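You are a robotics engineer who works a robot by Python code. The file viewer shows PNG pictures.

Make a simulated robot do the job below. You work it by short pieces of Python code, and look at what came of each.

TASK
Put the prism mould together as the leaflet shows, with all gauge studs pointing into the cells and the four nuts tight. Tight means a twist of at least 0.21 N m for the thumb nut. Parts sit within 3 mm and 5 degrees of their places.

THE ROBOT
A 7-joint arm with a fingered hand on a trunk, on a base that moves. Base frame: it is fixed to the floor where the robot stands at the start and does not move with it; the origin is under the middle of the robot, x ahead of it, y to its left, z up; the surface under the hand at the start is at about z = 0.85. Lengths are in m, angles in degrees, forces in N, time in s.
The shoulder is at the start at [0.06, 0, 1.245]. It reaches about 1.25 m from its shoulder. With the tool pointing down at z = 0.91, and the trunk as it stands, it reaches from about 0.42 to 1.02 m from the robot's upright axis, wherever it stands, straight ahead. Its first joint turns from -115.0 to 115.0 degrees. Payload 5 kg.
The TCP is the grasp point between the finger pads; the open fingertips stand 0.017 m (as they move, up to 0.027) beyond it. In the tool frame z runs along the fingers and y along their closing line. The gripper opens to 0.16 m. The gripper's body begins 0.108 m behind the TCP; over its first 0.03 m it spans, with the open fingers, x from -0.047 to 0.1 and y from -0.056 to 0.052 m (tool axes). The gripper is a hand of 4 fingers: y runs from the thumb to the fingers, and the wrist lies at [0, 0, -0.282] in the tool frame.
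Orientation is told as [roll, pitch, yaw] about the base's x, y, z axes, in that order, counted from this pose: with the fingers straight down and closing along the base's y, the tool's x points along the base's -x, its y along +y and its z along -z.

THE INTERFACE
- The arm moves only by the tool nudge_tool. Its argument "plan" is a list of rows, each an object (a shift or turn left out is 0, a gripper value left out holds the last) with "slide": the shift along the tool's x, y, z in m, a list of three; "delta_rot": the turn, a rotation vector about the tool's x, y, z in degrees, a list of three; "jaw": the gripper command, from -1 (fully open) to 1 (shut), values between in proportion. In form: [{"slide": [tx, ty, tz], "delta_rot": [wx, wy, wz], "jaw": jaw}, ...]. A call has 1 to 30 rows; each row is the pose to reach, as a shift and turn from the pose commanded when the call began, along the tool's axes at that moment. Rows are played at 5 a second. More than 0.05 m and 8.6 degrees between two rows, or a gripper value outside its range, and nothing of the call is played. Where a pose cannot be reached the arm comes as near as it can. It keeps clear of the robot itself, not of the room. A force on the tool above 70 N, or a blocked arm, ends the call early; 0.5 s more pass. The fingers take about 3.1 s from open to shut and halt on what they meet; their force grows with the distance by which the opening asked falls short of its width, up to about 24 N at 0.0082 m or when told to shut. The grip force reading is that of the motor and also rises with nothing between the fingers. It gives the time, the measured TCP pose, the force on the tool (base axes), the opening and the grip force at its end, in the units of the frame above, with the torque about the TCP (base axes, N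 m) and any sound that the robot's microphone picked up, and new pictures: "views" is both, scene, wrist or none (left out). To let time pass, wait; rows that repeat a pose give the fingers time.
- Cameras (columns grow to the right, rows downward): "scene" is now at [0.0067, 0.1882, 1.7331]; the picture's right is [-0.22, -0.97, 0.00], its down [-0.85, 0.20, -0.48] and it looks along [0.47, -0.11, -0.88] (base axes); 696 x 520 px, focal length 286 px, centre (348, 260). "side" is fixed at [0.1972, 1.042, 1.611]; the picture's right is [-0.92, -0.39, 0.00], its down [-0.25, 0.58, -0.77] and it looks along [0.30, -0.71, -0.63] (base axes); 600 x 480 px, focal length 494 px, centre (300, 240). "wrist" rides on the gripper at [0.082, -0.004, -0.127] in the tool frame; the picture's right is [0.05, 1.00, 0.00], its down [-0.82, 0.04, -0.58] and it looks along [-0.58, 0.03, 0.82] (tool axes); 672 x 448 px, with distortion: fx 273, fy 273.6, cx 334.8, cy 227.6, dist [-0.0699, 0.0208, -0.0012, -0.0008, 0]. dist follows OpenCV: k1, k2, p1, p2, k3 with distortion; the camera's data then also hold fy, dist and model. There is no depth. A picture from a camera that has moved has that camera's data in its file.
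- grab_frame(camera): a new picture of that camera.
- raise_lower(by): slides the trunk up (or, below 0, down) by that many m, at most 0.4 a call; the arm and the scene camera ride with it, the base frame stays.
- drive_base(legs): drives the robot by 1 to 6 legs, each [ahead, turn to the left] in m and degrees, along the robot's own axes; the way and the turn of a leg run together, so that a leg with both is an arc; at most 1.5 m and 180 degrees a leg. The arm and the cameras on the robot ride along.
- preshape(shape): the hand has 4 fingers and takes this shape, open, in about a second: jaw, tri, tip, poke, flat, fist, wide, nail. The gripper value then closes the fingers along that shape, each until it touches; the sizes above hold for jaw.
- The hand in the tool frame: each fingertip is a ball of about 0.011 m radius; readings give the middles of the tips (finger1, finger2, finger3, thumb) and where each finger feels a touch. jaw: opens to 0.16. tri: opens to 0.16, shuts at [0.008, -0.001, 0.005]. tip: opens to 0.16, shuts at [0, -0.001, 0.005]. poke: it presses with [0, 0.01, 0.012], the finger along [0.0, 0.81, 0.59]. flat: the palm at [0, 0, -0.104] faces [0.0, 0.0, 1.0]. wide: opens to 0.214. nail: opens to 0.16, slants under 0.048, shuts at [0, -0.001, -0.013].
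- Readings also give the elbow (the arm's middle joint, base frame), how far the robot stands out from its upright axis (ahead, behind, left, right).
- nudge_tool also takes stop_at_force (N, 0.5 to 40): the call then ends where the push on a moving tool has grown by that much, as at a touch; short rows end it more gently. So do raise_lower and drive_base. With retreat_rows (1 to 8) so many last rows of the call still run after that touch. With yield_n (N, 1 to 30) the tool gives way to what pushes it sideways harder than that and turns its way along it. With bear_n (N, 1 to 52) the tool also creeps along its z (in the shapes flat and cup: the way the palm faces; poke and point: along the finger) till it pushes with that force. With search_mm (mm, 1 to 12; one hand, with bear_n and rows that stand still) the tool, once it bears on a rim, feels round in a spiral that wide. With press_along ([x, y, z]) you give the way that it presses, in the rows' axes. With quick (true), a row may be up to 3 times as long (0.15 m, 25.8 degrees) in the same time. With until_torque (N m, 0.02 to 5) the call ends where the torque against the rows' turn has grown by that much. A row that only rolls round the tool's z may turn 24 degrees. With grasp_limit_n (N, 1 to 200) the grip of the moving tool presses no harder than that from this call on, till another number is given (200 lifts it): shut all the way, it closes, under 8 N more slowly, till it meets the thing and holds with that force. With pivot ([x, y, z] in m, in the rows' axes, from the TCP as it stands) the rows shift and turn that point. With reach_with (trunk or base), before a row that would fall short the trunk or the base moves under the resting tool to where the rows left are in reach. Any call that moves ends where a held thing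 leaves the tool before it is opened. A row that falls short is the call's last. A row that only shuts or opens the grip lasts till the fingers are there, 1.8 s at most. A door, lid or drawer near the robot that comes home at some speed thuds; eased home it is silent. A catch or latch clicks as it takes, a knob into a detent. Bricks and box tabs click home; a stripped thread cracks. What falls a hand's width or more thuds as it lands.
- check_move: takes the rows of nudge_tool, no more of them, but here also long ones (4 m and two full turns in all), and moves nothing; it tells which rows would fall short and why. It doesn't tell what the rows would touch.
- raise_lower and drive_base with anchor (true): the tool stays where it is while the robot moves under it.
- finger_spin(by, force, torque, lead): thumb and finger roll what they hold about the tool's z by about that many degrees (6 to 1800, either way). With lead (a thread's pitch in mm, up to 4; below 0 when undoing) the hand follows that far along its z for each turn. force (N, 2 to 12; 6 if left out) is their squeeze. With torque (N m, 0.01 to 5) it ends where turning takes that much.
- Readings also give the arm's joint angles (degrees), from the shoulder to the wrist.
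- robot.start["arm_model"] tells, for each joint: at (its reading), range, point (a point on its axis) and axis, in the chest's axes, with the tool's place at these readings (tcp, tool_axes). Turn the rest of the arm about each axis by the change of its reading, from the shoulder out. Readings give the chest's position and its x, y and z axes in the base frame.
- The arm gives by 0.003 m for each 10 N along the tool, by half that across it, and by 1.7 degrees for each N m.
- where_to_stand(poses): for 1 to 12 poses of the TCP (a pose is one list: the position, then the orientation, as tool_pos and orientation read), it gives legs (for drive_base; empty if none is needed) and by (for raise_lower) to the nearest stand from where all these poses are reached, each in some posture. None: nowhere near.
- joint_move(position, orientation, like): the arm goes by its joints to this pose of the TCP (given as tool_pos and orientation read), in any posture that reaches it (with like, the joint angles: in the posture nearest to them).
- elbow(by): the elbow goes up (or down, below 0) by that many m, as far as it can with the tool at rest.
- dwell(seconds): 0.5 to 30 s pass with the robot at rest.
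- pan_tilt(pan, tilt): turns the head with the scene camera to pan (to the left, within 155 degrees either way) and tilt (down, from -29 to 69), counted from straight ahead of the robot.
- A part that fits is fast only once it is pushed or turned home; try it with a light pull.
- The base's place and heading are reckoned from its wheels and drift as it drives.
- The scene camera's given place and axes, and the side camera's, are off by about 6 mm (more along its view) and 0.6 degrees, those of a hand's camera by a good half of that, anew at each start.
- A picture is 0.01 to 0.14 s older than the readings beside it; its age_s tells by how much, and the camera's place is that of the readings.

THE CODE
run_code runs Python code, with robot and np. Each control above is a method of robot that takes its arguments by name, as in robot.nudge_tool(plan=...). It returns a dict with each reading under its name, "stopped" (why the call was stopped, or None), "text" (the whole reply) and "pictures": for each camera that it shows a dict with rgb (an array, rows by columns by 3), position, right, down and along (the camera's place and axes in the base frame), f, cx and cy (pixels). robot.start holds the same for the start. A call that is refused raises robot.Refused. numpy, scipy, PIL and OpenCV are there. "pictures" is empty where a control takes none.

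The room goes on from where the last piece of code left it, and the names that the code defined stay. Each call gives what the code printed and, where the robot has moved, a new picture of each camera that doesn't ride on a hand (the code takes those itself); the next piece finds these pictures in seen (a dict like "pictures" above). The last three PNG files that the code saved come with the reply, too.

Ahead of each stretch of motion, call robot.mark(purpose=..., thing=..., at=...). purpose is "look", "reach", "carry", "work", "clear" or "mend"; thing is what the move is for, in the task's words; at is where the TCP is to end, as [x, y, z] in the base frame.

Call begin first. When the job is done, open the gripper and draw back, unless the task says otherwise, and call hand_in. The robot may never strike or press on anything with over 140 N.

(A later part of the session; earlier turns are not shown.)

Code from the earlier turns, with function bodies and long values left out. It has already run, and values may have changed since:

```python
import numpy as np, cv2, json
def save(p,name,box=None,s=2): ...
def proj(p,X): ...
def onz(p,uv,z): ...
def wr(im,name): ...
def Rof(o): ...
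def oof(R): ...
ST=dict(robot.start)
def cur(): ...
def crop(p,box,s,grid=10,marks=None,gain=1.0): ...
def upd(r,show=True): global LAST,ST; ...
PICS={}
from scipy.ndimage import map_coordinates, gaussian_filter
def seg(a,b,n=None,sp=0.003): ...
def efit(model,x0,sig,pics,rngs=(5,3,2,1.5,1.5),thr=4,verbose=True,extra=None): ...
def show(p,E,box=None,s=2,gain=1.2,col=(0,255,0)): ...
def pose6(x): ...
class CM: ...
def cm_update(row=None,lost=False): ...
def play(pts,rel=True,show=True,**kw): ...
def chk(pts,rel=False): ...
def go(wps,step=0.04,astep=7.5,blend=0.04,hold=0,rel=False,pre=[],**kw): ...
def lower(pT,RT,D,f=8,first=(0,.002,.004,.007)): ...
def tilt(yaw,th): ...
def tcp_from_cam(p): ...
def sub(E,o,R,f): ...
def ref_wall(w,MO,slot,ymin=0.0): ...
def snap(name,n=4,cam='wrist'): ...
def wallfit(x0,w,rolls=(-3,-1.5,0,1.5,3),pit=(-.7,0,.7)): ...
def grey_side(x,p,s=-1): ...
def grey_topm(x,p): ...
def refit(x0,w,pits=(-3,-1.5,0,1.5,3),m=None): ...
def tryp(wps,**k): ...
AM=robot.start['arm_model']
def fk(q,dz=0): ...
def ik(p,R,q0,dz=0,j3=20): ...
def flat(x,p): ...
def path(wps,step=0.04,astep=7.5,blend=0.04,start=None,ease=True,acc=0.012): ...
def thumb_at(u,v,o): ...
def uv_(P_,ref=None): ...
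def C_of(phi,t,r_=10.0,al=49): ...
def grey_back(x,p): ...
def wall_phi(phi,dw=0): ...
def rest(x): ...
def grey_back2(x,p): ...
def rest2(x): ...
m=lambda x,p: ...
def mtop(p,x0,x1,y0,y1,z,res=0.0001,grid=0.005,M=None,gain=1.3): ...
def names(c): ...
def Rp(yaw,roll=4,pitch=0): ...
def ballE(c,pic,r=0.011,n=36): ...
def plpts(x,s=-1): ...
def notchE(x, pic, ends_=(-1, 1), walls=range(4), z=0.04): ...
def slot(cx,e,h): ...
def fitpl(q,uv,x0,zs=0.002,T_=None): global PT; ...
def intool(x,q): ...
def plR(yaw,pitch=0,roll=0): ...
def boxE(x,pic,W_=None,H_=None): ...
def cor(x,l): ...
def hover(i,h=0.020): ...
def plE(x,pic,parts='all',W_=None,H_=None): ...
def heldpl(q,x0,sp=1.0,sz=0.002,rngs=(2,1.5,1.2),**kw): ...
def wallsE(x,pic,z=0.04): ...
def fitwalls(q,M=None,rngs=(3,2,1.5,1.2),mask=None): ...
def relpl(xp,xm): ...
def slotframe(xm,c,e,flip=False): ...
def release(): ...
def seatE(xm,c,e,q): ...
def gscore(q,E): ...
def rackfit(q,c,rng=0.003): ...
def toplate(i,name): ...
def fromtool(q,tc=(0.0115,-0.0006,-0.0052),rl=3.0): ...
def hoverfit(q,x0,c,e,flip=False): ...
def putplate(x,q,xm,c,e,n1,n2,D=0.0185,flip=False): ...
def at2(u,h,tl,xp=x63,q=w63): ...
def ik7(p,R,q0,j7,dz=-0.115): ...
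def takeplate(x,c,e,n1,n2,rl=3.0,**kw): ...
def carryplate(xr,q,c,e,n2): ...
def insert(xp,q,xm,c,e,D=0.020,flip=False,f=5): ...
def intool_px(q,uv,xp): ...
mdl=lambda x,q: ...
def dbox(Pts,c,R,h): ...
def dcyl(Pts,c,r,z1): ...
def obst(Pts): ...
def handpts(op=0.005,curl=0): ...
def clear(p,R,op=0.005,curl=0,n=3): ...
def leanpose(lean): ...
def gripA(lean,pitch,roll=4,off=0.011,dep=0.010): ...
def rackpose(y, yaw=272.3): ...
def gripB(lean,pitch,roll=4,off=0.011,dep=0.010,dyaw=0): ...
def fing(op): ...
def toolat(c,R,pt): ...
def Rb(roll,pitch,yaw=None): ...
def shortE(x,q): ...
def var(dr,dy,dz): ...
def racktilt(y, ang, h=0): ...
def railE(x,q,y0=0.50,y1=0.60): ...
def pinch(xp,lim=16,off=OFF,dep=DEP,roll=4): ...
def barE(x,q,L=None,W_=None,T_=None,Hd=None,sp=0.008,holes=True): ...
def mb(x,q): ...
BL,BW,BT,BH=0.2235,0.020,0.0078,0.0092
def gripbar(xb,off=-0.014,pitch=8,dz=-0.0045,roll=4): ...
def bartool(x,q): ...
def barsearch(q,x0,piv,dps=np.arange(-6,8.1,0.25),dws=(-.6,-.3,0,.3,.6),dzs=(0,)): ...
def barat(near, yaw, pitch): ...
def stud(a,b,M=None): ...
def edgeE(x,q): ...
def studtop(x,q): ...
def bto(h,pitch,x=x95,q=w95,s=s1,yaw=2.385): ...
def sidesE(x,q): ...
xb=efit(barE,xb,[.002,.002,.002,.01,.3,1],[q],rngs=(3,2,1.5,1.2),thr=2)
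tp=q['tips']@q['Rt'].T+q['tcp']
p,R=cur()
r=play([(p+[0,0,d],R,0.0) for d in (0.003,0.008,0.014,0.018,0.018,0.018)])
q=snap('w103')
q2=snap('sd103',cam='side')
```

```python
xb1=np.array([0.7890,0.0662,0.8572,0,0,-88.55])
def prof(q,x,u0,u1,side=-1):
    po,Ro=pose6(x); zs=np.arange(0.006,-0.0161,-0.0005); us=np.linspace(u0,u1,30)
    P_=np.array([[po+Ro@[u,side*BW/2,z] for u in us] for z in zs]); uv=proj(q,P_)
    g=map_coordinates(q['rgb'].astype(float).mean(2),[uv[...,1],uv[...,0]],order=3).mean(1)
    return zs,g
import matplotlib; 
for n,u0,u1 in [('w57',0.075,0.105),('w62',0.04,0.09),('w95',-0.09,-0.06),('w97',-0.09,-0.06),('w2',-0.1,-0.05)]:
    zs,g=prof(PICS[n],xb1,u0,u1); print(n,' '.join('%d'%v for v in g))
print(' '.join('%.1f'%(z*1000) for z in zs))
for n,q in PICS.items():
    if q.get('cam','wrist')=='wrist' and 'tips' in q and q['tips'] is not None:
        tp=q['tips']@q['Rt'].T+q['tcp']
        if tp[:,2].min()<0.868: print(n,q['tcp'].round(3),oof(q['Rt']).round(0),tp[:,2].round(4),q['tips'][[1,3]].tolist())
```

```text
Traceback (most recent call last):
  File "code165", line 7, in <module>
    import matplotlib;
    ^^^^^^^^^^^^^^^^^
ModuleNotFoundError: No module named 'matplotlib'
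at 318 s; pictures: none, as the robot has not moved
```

```python
for n,u0,u1 in [('w57',0.075,0.105),('w62',0.04,0.09),('w95',-0.09,-0.06),('w97',-0.09,-0.06),('w2',-0.1,-0.05)]:
    zs,g=prof(PICS[n],xb1,u0,u1); print(n,' '.join('%d'%v for v in g))
    d=np.gradient(g); i0=d.argmin(); i1=d.argmax(); print('   edges',zs[i0],zs[i1])
print(' '.join('%.1f'%(z*1000) for z in zs))
for n,q in PICS.items():
    if q.get('cam','wrist')=='wrist' and 'tips' in q and q['tips'] is not None:
        tp=q['tips']@q['Rt'].T+q['tcp']
        if tp[:,2].min()<0.872: print(n,q['tcp'].round(3),oof(q['Rt']).round(0),tp[:,2].round(4),q['tips'][[1,3]].tolist())
```

```text
w57 66 70 72 69 62 51 42 35 33 33 34 35 36 36 36 35 35 37 42 51 62 73 81 84 83 82 81 82 83 85 86 88 89 90 90 91 92 93 94 95 95 96 96 96 97
   edges 0.003499999999999998 -0.004000000000000009
w62 68 66 61 53 46 38 33 31 31 32 33 33 32 29 27 29 36 48 59 68 72 74 75 75 76 76 77 78 79 81 82 83 84 85 85 86 87 87 88 88 88 89 89 89 89
   edges 0.003999999999999998 -0.0025000000000000074
w95 84 86 87 84 78 68 57 45 36 29 27 28 30 31 31 29 26 25 26 34 46 60 71 76 79 80 80 80 81 81 82 83 84 85 86 87 88 89 90 90 91 91 92 92 93
   edges 0.0029999999999999975 -0.004000000000000009
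w97 85 85 85 85 86 86 87 87 87 85 79 68 54 40 31 27 28 30 31 32 32 30 27 27 30 39 52 64 73 77 79 79 79 79 80 82 83 84 85 87 88 88 89 90 90
   edges -5.204170427930421e-18 -0.007000000000000011
w2 56 56 56 56 56 56 57 58 57 51 40 30 24 22 22 23 23 23 22 22 22 21 20 21 24 30 36 41 42 42 42 43 44 45 46 47 48 49 50 51 52 53 54 55 56
   edges 0.0009999999999999957 -0.006500000000000011
6.0 5.5 5.0 4.5 4.0 3.5 3.0 2.5 2.0 1.5 1.0 0.5 -0.0 -0.5 -1.0 -1.5 -2.0 -2.5 -3.0 -3.5 -4.0 -4.5 -5.0 -5.5 -6.0 -6.5 -7.0 -7.5 -8.0 -8.5 -9.0 -9.5 -10.0 -10.5 -11.0 -11.5 -12.0 -12.5 -13.0 -13.5 -14.0 -14.5 -15.0 -15.5 -16.0
w18 [ 0.725 -0.546  0.881] [ 30.   0. -90.] [0.8865 0.8868 0.8866 0.8662] [[-0.0002, 0.0212, 0.0058], [-0.0001, -0.0226, 0.0042]]
w19 [ 0.724 -0.545  0.879] [ 30.   0. -90.] [0.8808 0.8806 0.881  0.8671] [[0.0005, 0.013, 0.0057], [0.0, -0.0177, 0.0037]]
w92 [ 0.404 -0.008  0.871] [4. 7. 5.] [0.8933 0.8666 0.8866 0.8671] [[0.0004, 0.0176, 0.0059], [-0.0004, -0.0193, 0.0027]]
w100 [0.79  0.074 0.853] [  2.  -0. -88.] [0.8703 0.8651 0.8697 0.8659] [[-0.0005, 0.0257, -0.0116], [-0.0005, -0.0277, -0.0142]]
w101 [0.791 0.072 0.848] [  2.  -0. -88.] [0.8587 0.8606 0.8597 0.8621] [[-0.0003, 0.0159, -0.012], [0.0002, -0.0211, -0.0148]]
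w102 [0.791 0.072 0.848] [  2.  -0. -88.] [0.8587 0.8606 0.8597 0.8621] [[-0.0003, 0.0159, -0.012], [0.0002, -0.0211, -0.0148]]
at 318 s; pictures: none, as the robot has not moved
```

```python
ims=[]
for n in ['w97','w92','w19','w99']:
    q=PICS[n]; tp=q['tips']@q['Rt'].T+q['tcp']
    ims.append(crop(q,(240,170,440,260),6,gain=1.9,marks=[([t],(0,255,0)) for t in tp]))
wr(np.vstack(ims[:2]),'a.png'); wr(np.vstack(ims[2:]),'b.png')
print([k for k in PICS if k.startswith('sd')])
wr(crop(PICS['sd98'],(305,180,385,270),10,gain=1.6),'c.png')
```

```text
['sd98', 'sd99', 'sd102', 'sd103']
at 318 s; pictures: a.png, b.png, c.png
```

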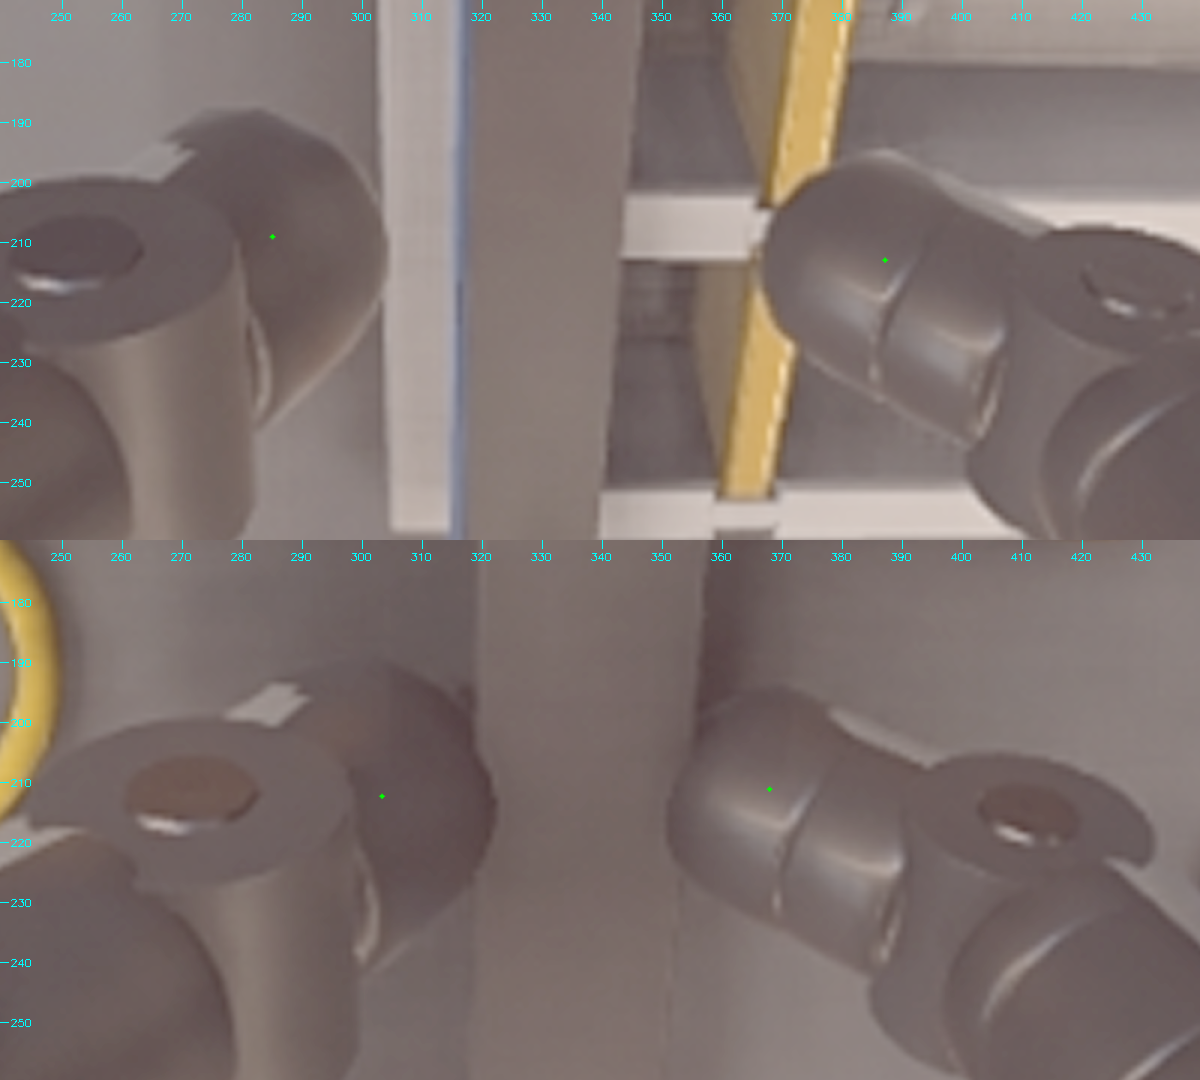

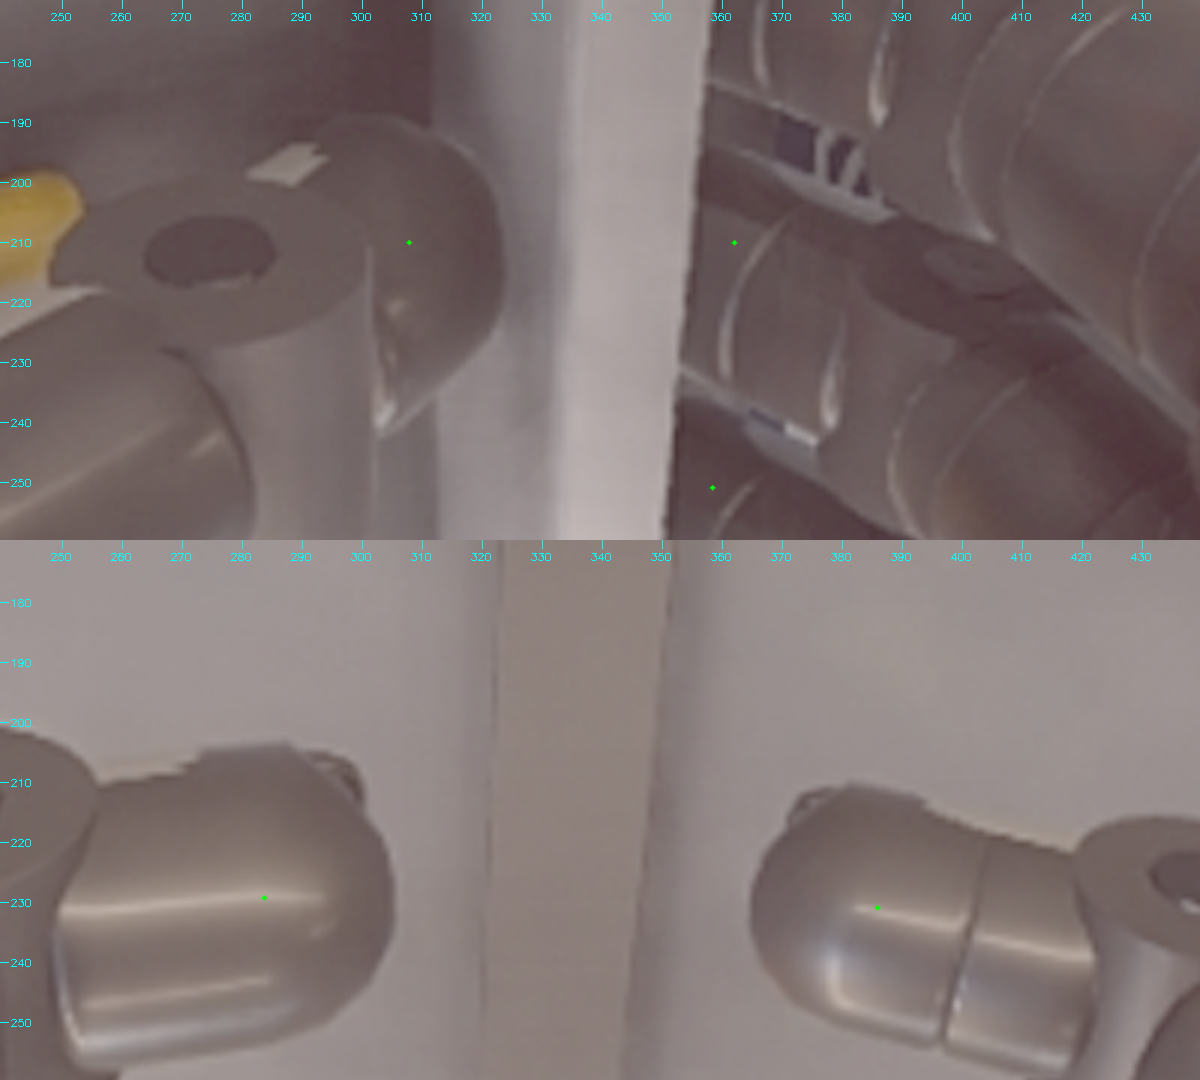

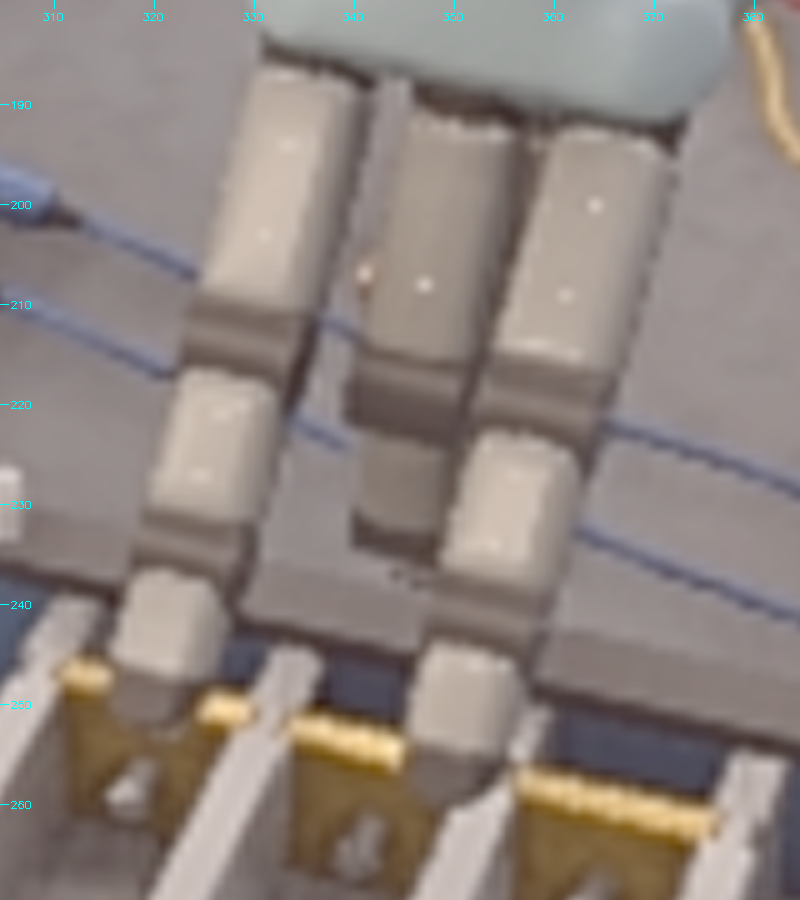

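```python
q=PICS['w103']
xb=efit(barE,xb1,[.002,.002,.001,.01,.01,1],[q],rngs=(3,2,1.5,1.2),thr=2)
po,Ro=pose6(xb); Rg=Rof([1.2,0,xb[5]])
pg=po+Ro@[-0.009,0,0]; pg[2]=0.8495+0.0155+0.003; pg=pg-Rg@[0,-0.0007,0]
robot.mark(purpose='mend',thing='second black clamp bar',at=pg.round(4).tolist())
r=go([(pg+[0,0,0.02],Rg)],step=0.02,rel=True)
r=upd(robot.preshape(shape='jaw')); CM.p,CM.R=cur(); cm_update(None,lost=True)
pts=[(pg+[0,0,0.02],Rg,0.032)]+[(pg+[0,0,d],Rg,0.032) for d in (0.018,0.013,0.007,0.002,0,0)]
r=play(pts,rel=False); print(r['fingertips'])
q=snap('w104'); save(q,'a.png',s=2)
xb=efit(barE,xb,[.002,.002,.002,.01,.3,1],[q],rngs=(3,2,1.5,1.2),thr=2); bartool(xb,q)
print((q['tips']@q['Rt'].T+q['tcp']).round(4))
```

```text
fit [  0.7876   0.0667   0.8586  -0.      -0.0006 -88.5301] 
 sd [0.0001 0.0001 0.0002 0.01   0.01   0.0399] n 72 med 0.3 inl 0.82
t 319.5 pos [0.7875, 0.0763, 0.8878] ori [1.6, 0.1, -88.3] F [-0.3, -0.7, 0.0] M [0.0, -0.01, -0.03] open 0.0 grip 18.0 stopped None
t 320.4 pos [0.7874, 0.0761, 0.8877] ori [1.4, 0.1, -88.4] F [-0.4, 0.5, 0.0] M [0.0, 0.02, 0.02] open 0.1593 grip 0.1 stopped None
t 322.3 pos [0.7884, 0.0747, 0.8685] ori [0.8, -0.1, -88.6] F [-0.5, -0.3, 1.6] M [0.02, 0.12, 0.0] open 0.065 grip 0.1 stopped None
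[[0.0303, 0.0374, 0.0072], [0.0002, 0.0345, 0.0057], [-0.0303, 0.036, 0.0073], [0.0001, -0.0525, 0.0041]]
fit [  0.7872   0.0669   0.859   -0.0001  -0.235  -88.5037] 
 sd [0.0001 0.0001 0.0004 0.01   0.222  0.0435] n 79 med 0.3 inl 0.81
tips in bar [[-8.5, 35.7, 5.4], [-8.6, -51.3, 5.6]] bar rot in tool [-0.98 -0.11  0.16]
[[0.8249 0.1065 0.8628]
 [0.8226 0.0763 0.8644]
 [0.8249 0.0459 0.8629]
 [0.7357 0.0742 0.8645]]
at 323 s; pictures: scene, side, a.png
```

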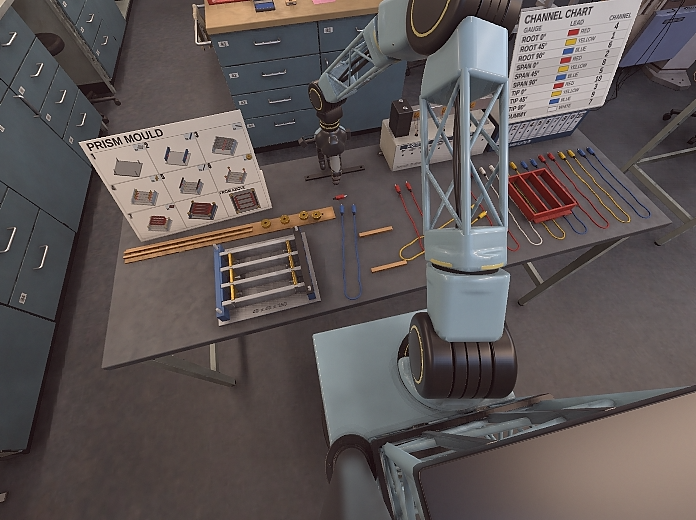

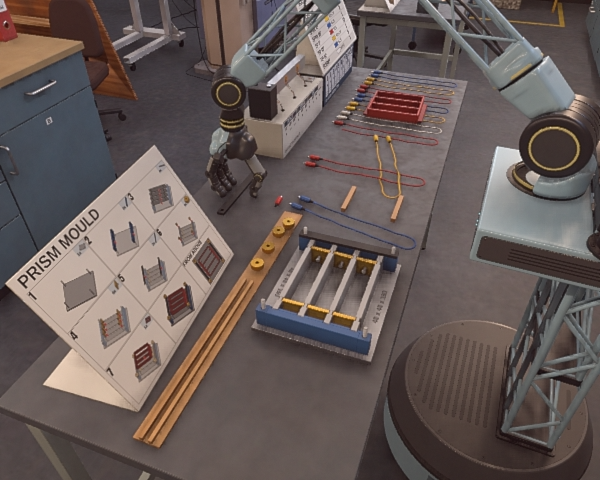

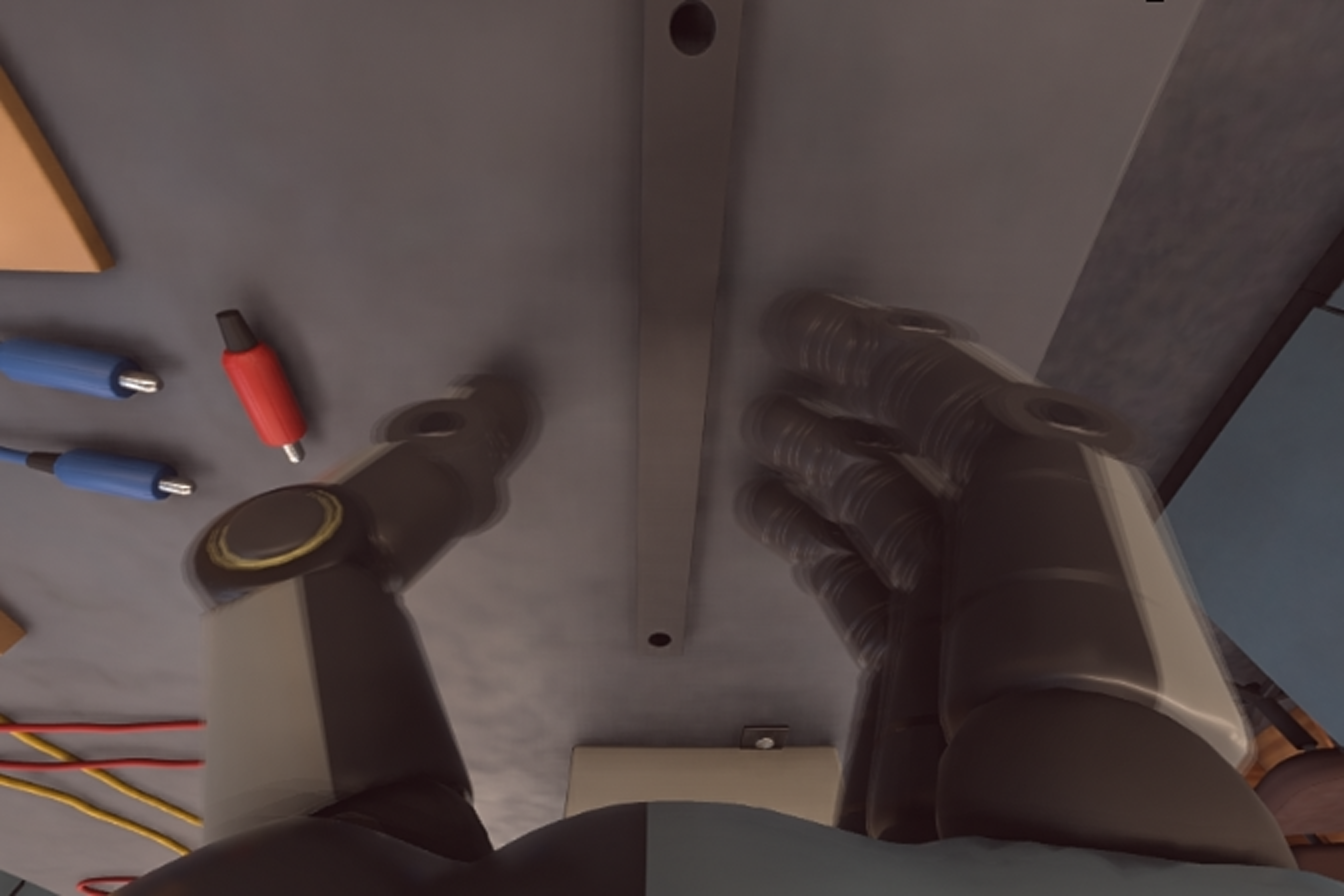

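```python
r=upd(robot.grab_frame(camera='wrist')); print(r['text'][:900])
q=snap('w105'); save(q,'a.png',s=2)
xb=efit(barE,xb,[.002,.002,.002,.01,.3,1],[q],rngs=(3,2,1.5,1.2),thr=2); bartool(xb,q)
print((q['tips']@q['Rt'].T+q['tcp']).round(4))
```

```text
t None pos None ori None F None M None open None grip None stopped None
taken
fit [  0.7886   0.0657   0.8584  -0.0001  -0.2627 -88.487 ] 
 sd [0.0001 0.0001 0.0004 0.01   0.2118 0.047 ] n 80 med 0.32 inl 0.8
tips in bar [[-8.4, 35.5, 6.0], [-8.6, -51.5, 6.1]] bar rot in tool [-1.   -0.13  0.2 ]
[[0.8261 0.1052 0.8629]
 [0.8238 0.0751 0.8644]
 [0.8261 0.0446 0.8629]
 [0.7369 0.073  0.8645]]
at 323 s; pictures: a.png
```

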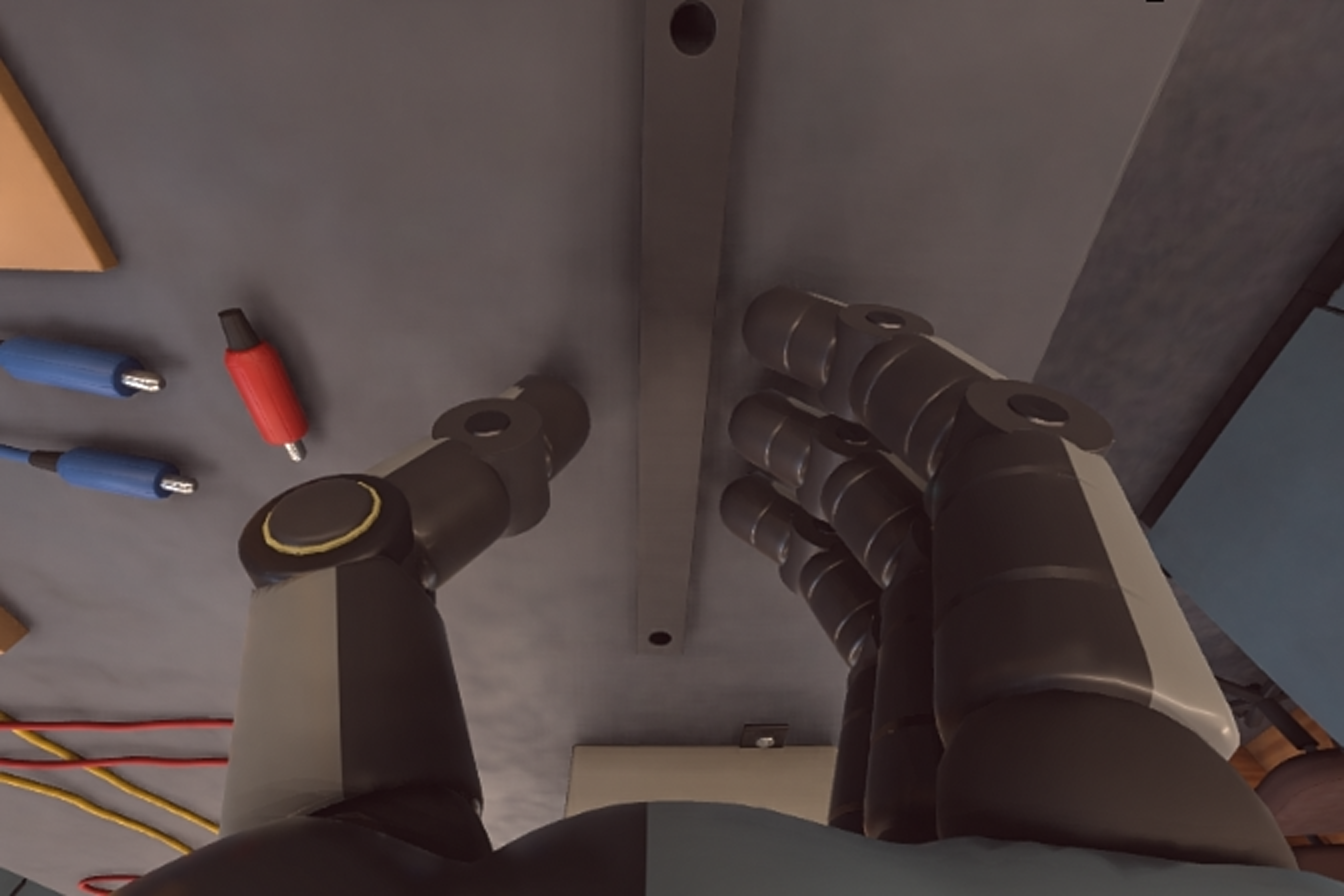

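```python
p,R=cur()
r=play([(p,R,0.027)]*4,bear_n=5)
print(r['text'][:900])
q=snap('w106'); save(q,'a.png',s=2)
xb=efit(barE,xb,[.002,.002,.002,.01,.3,1],[q],rngs=(3,2,1.5,1.2),thr=2); bartool(xb,q)
print((q['tips']@q['Rt'].T+q['tcp']).round(4))
```

```text
t 324.1 pos [0.7883, 0.0752, 0.8686] ori [0.8, -0.1, -88.6] F [0.3, -0.4, 7.9] M [-0.01, 0.17, 0.03] open 0.0261 grip 0.0 stopped None
clock: 324.1
tool_pos: [0.7883, 0.0752, 0.8686]
orientation: [0.8, -0.1, -88.6]
wrist_force: [0.3, -0.4, 7.9]
mean force: [0.3, -0.12, 4.44]
moment: [-0.01, 0.17, 0.03]
opening: 0.0261
gripper_force: 0.0
shape: jaw
fingertips: [[0.03, 0.0244, 0.0074], [0.0, 0.0244, 0.0058], [-0.0294, 0.024, 0.0064], [0.0, -0.0256, 0.0041]]
touch: [-, -, -, [0.0006, -0.0283, 0.0181]]
joint angles: [12.4, 47.7, 27.0, 92.2, -28.0, 46.0, 25.1]
elbow: [0.4476, -0.0655, 1.4357]
joints allow a turn about the tool's z of: [210.0, -220.0]
trunk travel left (down, up): [-0.485, 0.505]
robot x, y, heading: [0.0, 0.0053, 0.0]
stands out: [0.862, 0.31, 0.35, 0.35]
chest position: [0.0002, -0.0013, 1.1295]
chest axes: [[1.0, 0.0, 0.0002], [0.0, 1.0, 0.0], [-0.0002, 0.0, 1.0]]
head pan, tilt: [-12.9, 61.1]
fit [  0.7868   0.0672   0.8579  -0.0001  -0.4656 -88.4808] 
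 sd [0.0001 0.0001 0.0004 0.01   0.222  0.0418] n 83 med 0.31 inl 0.8
tips in bar [[-8.3, 26.7, 5.5], [-8.5, -23.3, 6.4]] bar rot in tool [-0.9  -0.3   0.25]
[[0.8126 0.1062 0.8616]
 [0.8133 0.0762 0.8633]
 [0.8135 0.0468 0.8628]
 [0.7633 0.0751 0.8642]]
at 324 s; pictures: scene, side, a.png
```

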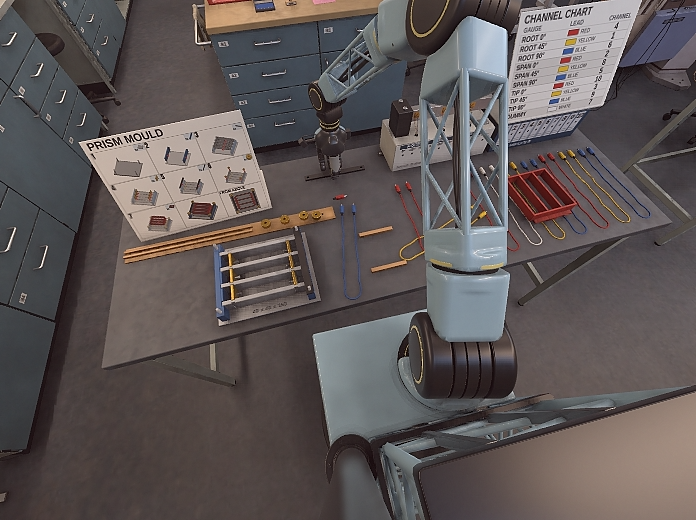

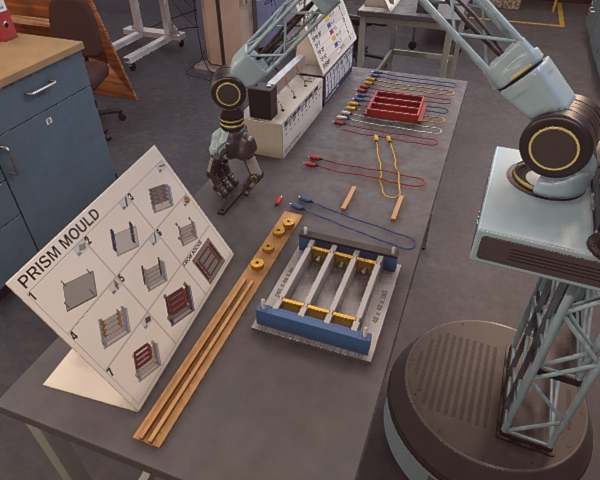

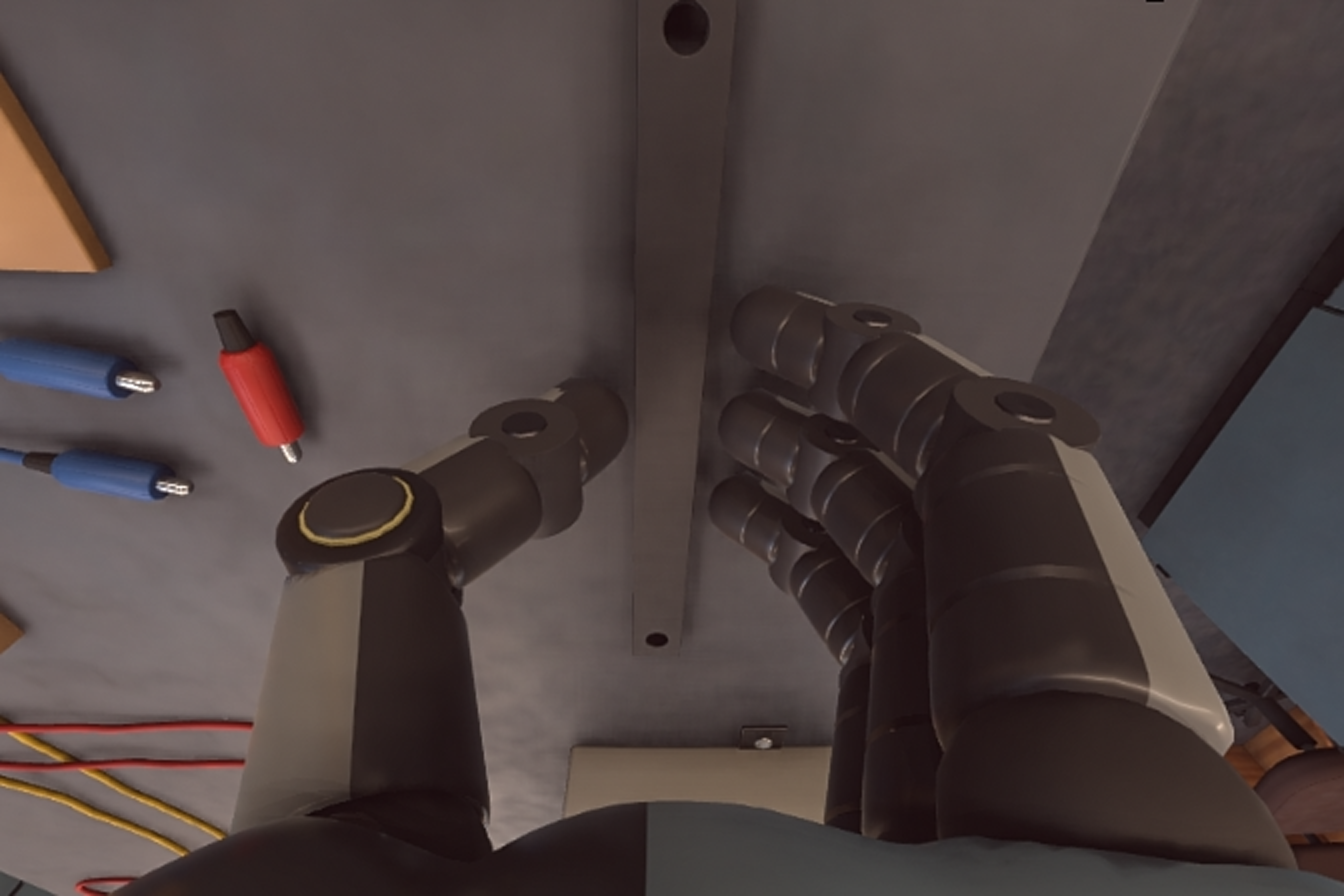

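```python
p,R=cur(); piv=p+R@[0,-0.028,0.018]
R2=Rof([2.0,0,-88.5]); p2=piv-R2@[0,-0.028,0.018]+R@[0,-0.001,0]
r=play([(p2,R2,0.0)]*6,bear_n=6,grasp_limit_n=22)
print(r['text'][:900])
q=snap('w107'); save(q,'a.png',s=2)
xb=efit(barE,xb,[.002,.002,.002,.01,.3,1],[q],rngs=(4,3,2,1.5,1.2),thr=2); bartool(xb,q)
print((q['tips']@q['Rt'].T+q['tcp']).round(4))
```

```text
t 325.5 pos [0.7865, 0.0753, 0.8698] ori [2.0, 0.2, -88.6] F [0.9, 0.1, 4.8] M [0.02, -0.01, -0.03] open 0.0125 grip 4.6 stopped None
clock: 325.5
tool_pos: [0.7865, 0.0753, 0.8698]
orientation: [2.0, 0.2, -88.6]
wrist_force: [0.9, 0.1, 4.8]
mean force: [-0.61, -0.09, 5.8]
moment: [0.02, -0.01, -0.03]
opening: 0.0125
gripper_force: 4.6
shape: jaw
fingertips: [[0.0295, 0.0169, 0.0071], [-0.0001, 0.0157, 0.006], [-0.0298, 0.0164, 0.007], [-0.0006, -0.0192, 0.0038]]
touch: [[0.0302, 0.0069, 0.0114], [-0.0005, 0.0092, 0.0126], [-0.0303, 0.0087, 0.0116], [-0.0011, -0.0127, 0.0123]]
joint angles: [12.6, 47.0, 26.9, 93.5, -28.3, 44.3, 25.5]
elbow: [0.4467, -0.0643, 1.4416]
joints allow a turn about the tool's z of: [210.0, -220.0]
trunk travel left (down, up): [-0.485, 0.505]
robot x, y, heading: [0.0, 0.0053, 0.0]
stands out: [0.854, 0.31, 0.35, 0.35]
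chest position: [0.0003, -0.0013, 1.1294]
chest axes: [[1.0, 0.0, 0.0001], [0.0, 1.0, 0.0], [-0.0001, 0.0, 1.0]]
head pan, tilt: [-12.9, 61.1]
fit [  0.7866   0.0663   0.858   -0.0001  -0.5814 -88.3945] 
 sd [0.0001 0.0001 0.0004 0.01   0.2139 0.0431] n 78 med 0.3 inl 0.9
tips in bar [[-8.1, 17.9, 6.5], [-7.7, -17.0, 7.5]] bar rot in tool [-2.06 -0.78  0.29]
[[0.8049 0.1045 0.8636]
 [0.8043 0.0749 0.8645]
 [0.8058 0.0452 0.8634]
 [0.7694 0.0736 0.8655]]
at 326 s; pictures: scene, side, a.png
```

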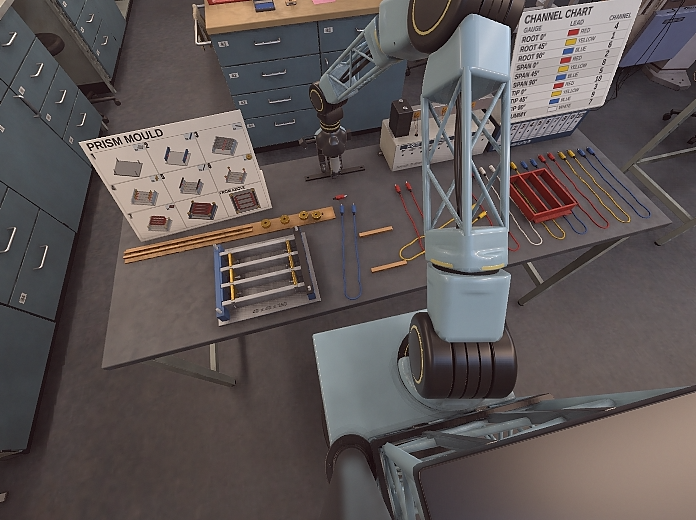

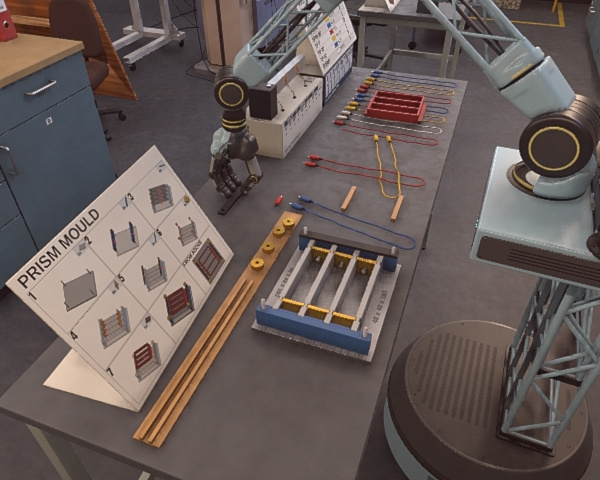

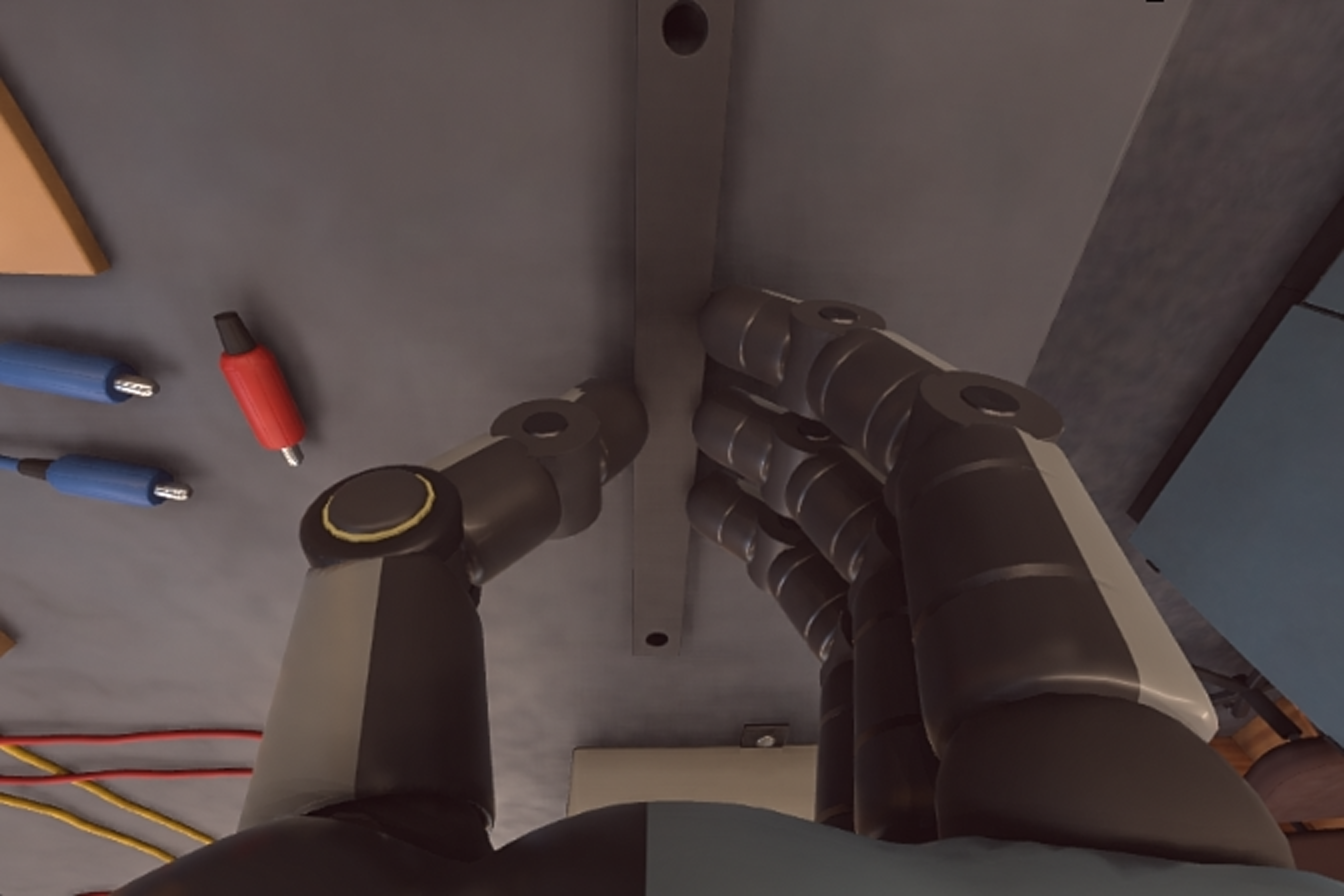

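```python
def edgeE(x,q):
    d=np.array([np.cos(np.radians(x[1])),np.sin(np.radians(x[1])),0]); c=np.array([x[0],0.07,0.850])
    return seg(c-d*0.10,c+d*0.02,sp=0.004) if q['tcp'][2]<0.89 else seg(c-d*0.10,c+d*0.05,sp=0.004)
ims=[]
for n in ['w99','w105','w107']:
    q=PICS[n]; xe=efit(edgeE,[0.901,-85.5],[.003,2],[q],rngs=(5,3,2),thr=3)
    ims.append(show(q,edgeE(xe,q),(400,0,672,330),s=2,gain=1.5))
wr(np.hstack(ims),'a.png')
print(AM['range'])
for lean in (15,19,24):
    pts=path([([0.895,0.08,0.869],Rof([2,0,-86])),([0.897,0.08,0.862],Rof([lean,0,-86])),([0.897,0.08,0.90],Rof([lean,0,-86]))],start=(CM.p,CM.R))
    print(lean,chk(pts),ik(pts[-1][0],pts[-1][1],ST['joint angles'],dz=-0.115))
```

```text
fit [  0.8998 -87.7454] 
 sd [0.0001 0.1033] n 35 med 0.15 inl 0.97
Traceback (most recent call last):
  File "code172", line 6, in <module>
    q=PICS[n]; xe=efit(edgeE,[0.901,-85.5],[.003,2],[q],rngs=(5,3,2),thr=3)
                  ~~~~^^^^^^^^^^^^^^^^^^^^^^^^^^^^^^^^^^^^^^^^^^^^^^^^^^^^^
  File "code14", line 49, in efit
    s=least_squares(F,(x-x0)/sig,diff_step=None,x_scale=1.0); x=x0+s.x*sig
  File "code14", line 47, in F
    r=f(z); c=max(rng*0.5,0.8); r=np.sign(r)*c*np.sqrt(np.log1p((r/c)**2))
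  File "code14", line 44, in f
    r=[(((proj(p,model(xx,p)[:,:3])-m[0])*m[1]).sum(1))[m[2]]/0.5 for p,m in zip(pics,M)]
          ~~~~~~~~~~~~~~~~~~~~~~~~~^~~~~
ValueError: operands could not be broadcast together with shapes (29,2) (30,2)
at 326 s; pictures: none, as the robot has not moved
```

```python
def edgeE(x,q,a=-0.10,b=0.01):
    d=np.array([np.cos(np.radians(x[1])),np.sin(np.radians(x[1])),0]); c=np.array([x[0],0.07,0.850])
    return seg(c+d*a,c+d*b,n=30)
ims=[]
for n in ['w99','w105','w107']:
    q=PICS[n]; xe=efit(edgeE,[0.900,-87.7],[.003,2],[q],rngs=(5,3,2),thr=3)
    ims.append(show(q,edgeE(xe,q),(400,0,672,330),s=2,gain=1.5))
wr(np.hstack(ims),'a.png')
print(AM['range'])
for lean in (15,19,24):
    pts=path([([0.895,0.08,0.869],Rof([2,0,-87.7])),([0.897,0.08,0.862],Rof([lean,0,-87.7])),([0.897,0.08,0.90],Rof([lean,0,-87.7]))],start=(CM.p,CM.R))
    print(lean,chk(pts),ik(pts[-1][0],pts[-1][1],ST['joint angles'],dz=-0.115), pts[-1][0]+pts[-1][1]@[0,0,-.282])
```

```text
fit [  0.8999 -87.5824] 
 sd [0.0001 0.1262] n 30 med 0.07 inl 0.97
fit [  0.9012 -87.6884] 
 sd [0.0002 0.1649] n 23 med 0.09 inl 0.96
fit [  0.9012 -87.7578] 
 sd [0.0002 0.1561] n 25 med 0.1 inl 0.96
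[[-112.0, 112.0], [-18.0, 155.0], [-147.0, 147.0], [2.0, 147.0], [-164.0, 164.0], [-115.0, 115.0], [-172.0, 172.0]]
15 every row is in reach (array([  7.,  48.,  20.,  84., -26.,  37.,  22.]), np.float64(0.0)) [0.8241 0.0771 1.1724]
19 every row is in reach (array([  7.,  47.,  20.,  88., -31.,  31.,  26.]), np.float64(0.0)) [0.8053 0.0763 1.1666]
24 every row is in reach (array([  8.,  46.,  20.,  92., -39.,  24.,  34.]), np.float64(0.0)) [0.7824 0.0754 1.1576]
at 326 s; pictures: scene, side, a.png
```

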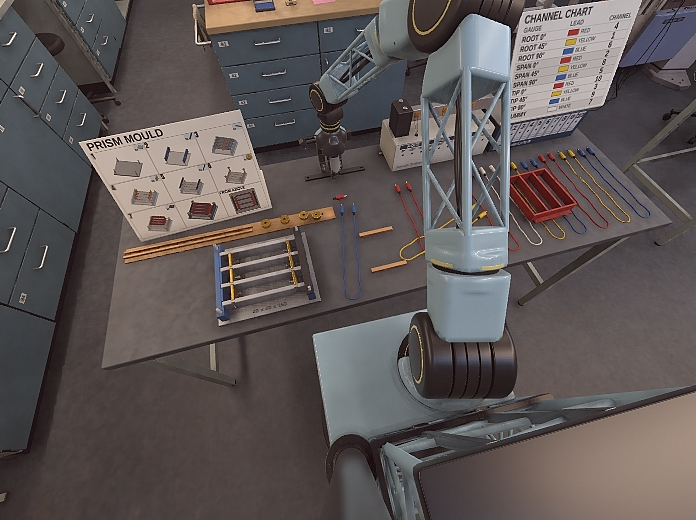

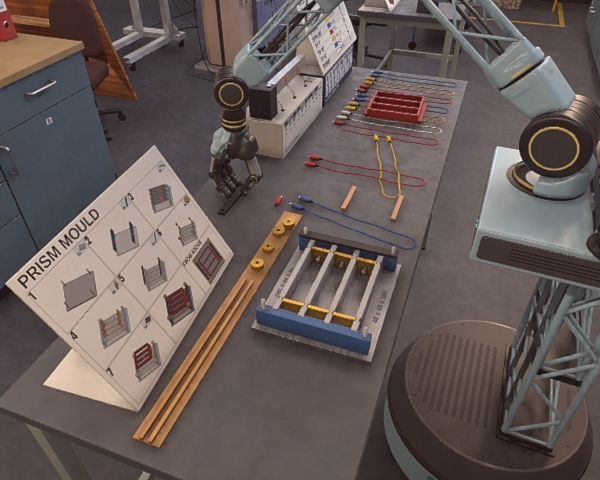

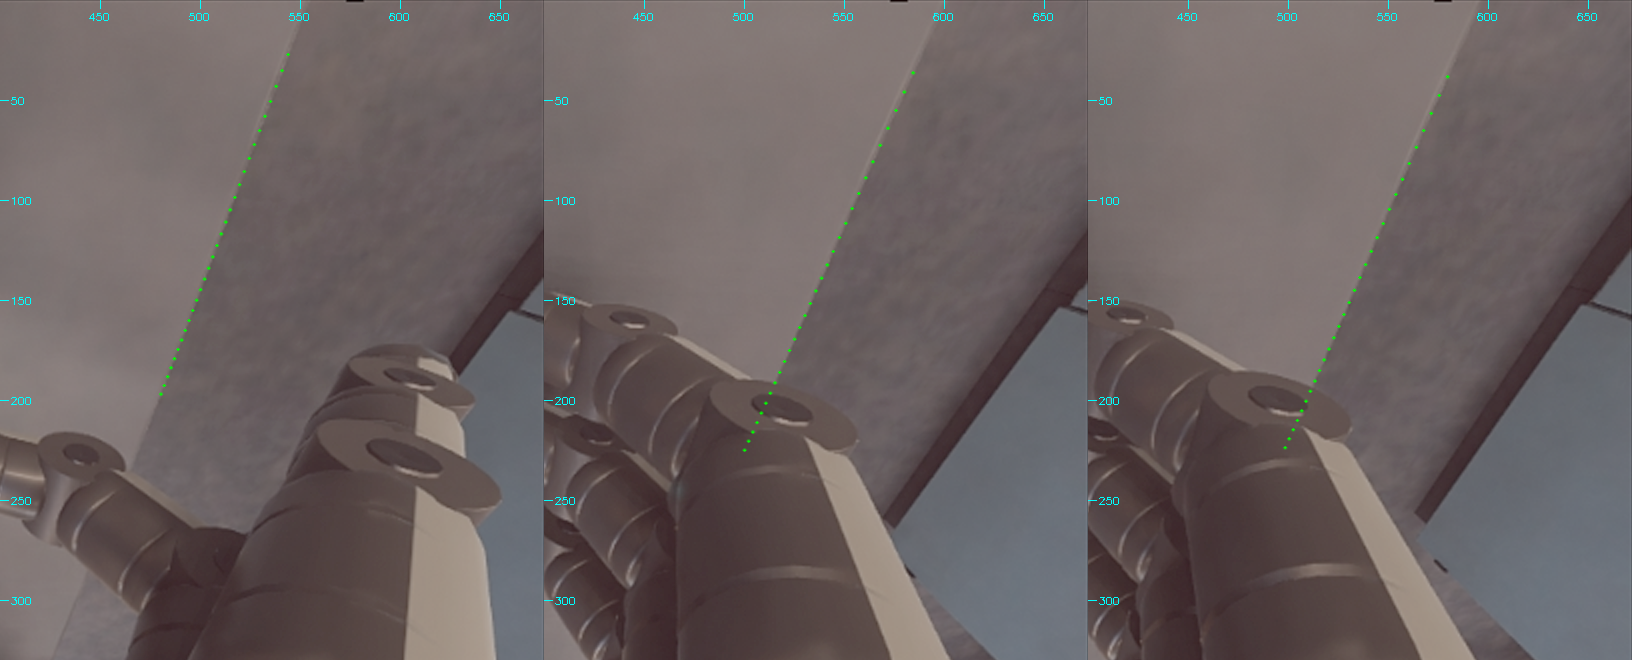

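```python
for lean in (-11,-15):
    pts=path([([0.895,0.08,0.869],Rof([1,0,-87.7])),([0.897,0.08,0.862],Rof([lean,0,-87.7])),([0.897,0.08,0.90],Rof([lean,0,-87.7]))],start=(CM.p,CM.R))
    print(lean,chk(pts),ik(pts[-1][0],pts[-1][1],ST['joint angles'],dz=-0.115), pts[-1][0]+pts[-1][1]@[0,0,-.282])
    assert 'every row' in chk(pts)
p,R=cur(); nrm=np.array([np.cos(np.radians(2.3)),np.sin(np.radians(2.3)),0])
R2=Rof([1.0,0,-87.7]); pe=p+nrm*0.105+[0,0,-0.0005]
robot.mark(purpose='mend',thing='second black clamp bar',at=pe.round(4).tolist())
pts=[(p,R,0.017)]+path([(pe,R2,0.017)],step=0.012,acc=0.004)
print(len(pts))
r=play(pts+[pts[-1]],bear_n=3)
print(r['text'][:800])
q=snap('w108'); save(q,'a.png',s=2)
```

```text
-11 every row is in reach (array([  3.,  63.,  20.,  54., -17.,  77.,  11.]), np.float64(0.0)) [0.9508 0.0822 1.1768]
-15 every row is in reach (array([  2.,  66.,  20.,  47., -17.,  84.,  10.]), np.float64(0.0)) [0.9699 0.0829 1.1724]
12
t 328.9 pos [0.8913, 0.079, 0.8694] ori [1.1, 0.0, -87.7] F [-1.4, -0.7, 1.3] M [0.03, 0.04, 0.0] open 0.0168 grip 0.1 stopped None
clock: 328.9
tool_pos: [0.8913, 0.079, 0.8694]
orientation: [1.1, 0.0, -87.7]
wrist_force: [-1.4, -0.7, 1.3]
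moment: [0.03, 0.04, 0.0]
opening: 0.0168
gripper_force: 0.1
shape: jaw
fingertips: [[0.0306, 0.0187, 0.0073], [0.0001, 0.0181, 0.007], [-0.0306, 0.0194, 0.007], [-0.0001, -0.0214, 0.002]]
touch: [-, -, -, [-0.0002, -0.0125, 0.0103]]
joint angles: [9.1, 57.2, 26.4, 71.6, -26.9, 56.0, 19.0]
elbow: [0.4948, -0.0489, 1.369]
joints allow a turn about the tool's z of: [200.0, -210.0]
trunk travel left (down, up): [-0.485, 0.505]
robot x, y, heading: [0.0, 0.0053, 0.0]
stands out: [0.962, 0.31, 0.35, 0.35]
chest position: [0.0004, -0.0012, 1.1294]
chest axes: [[1.0, 0.0, 0.0], [0.0, 1.0, -0.0001], [0.0, 0.0001, 1.0]]
head pan, tilt: [-12.9, 61.1]
at 329 s; pictures: scene, side, a.png
```

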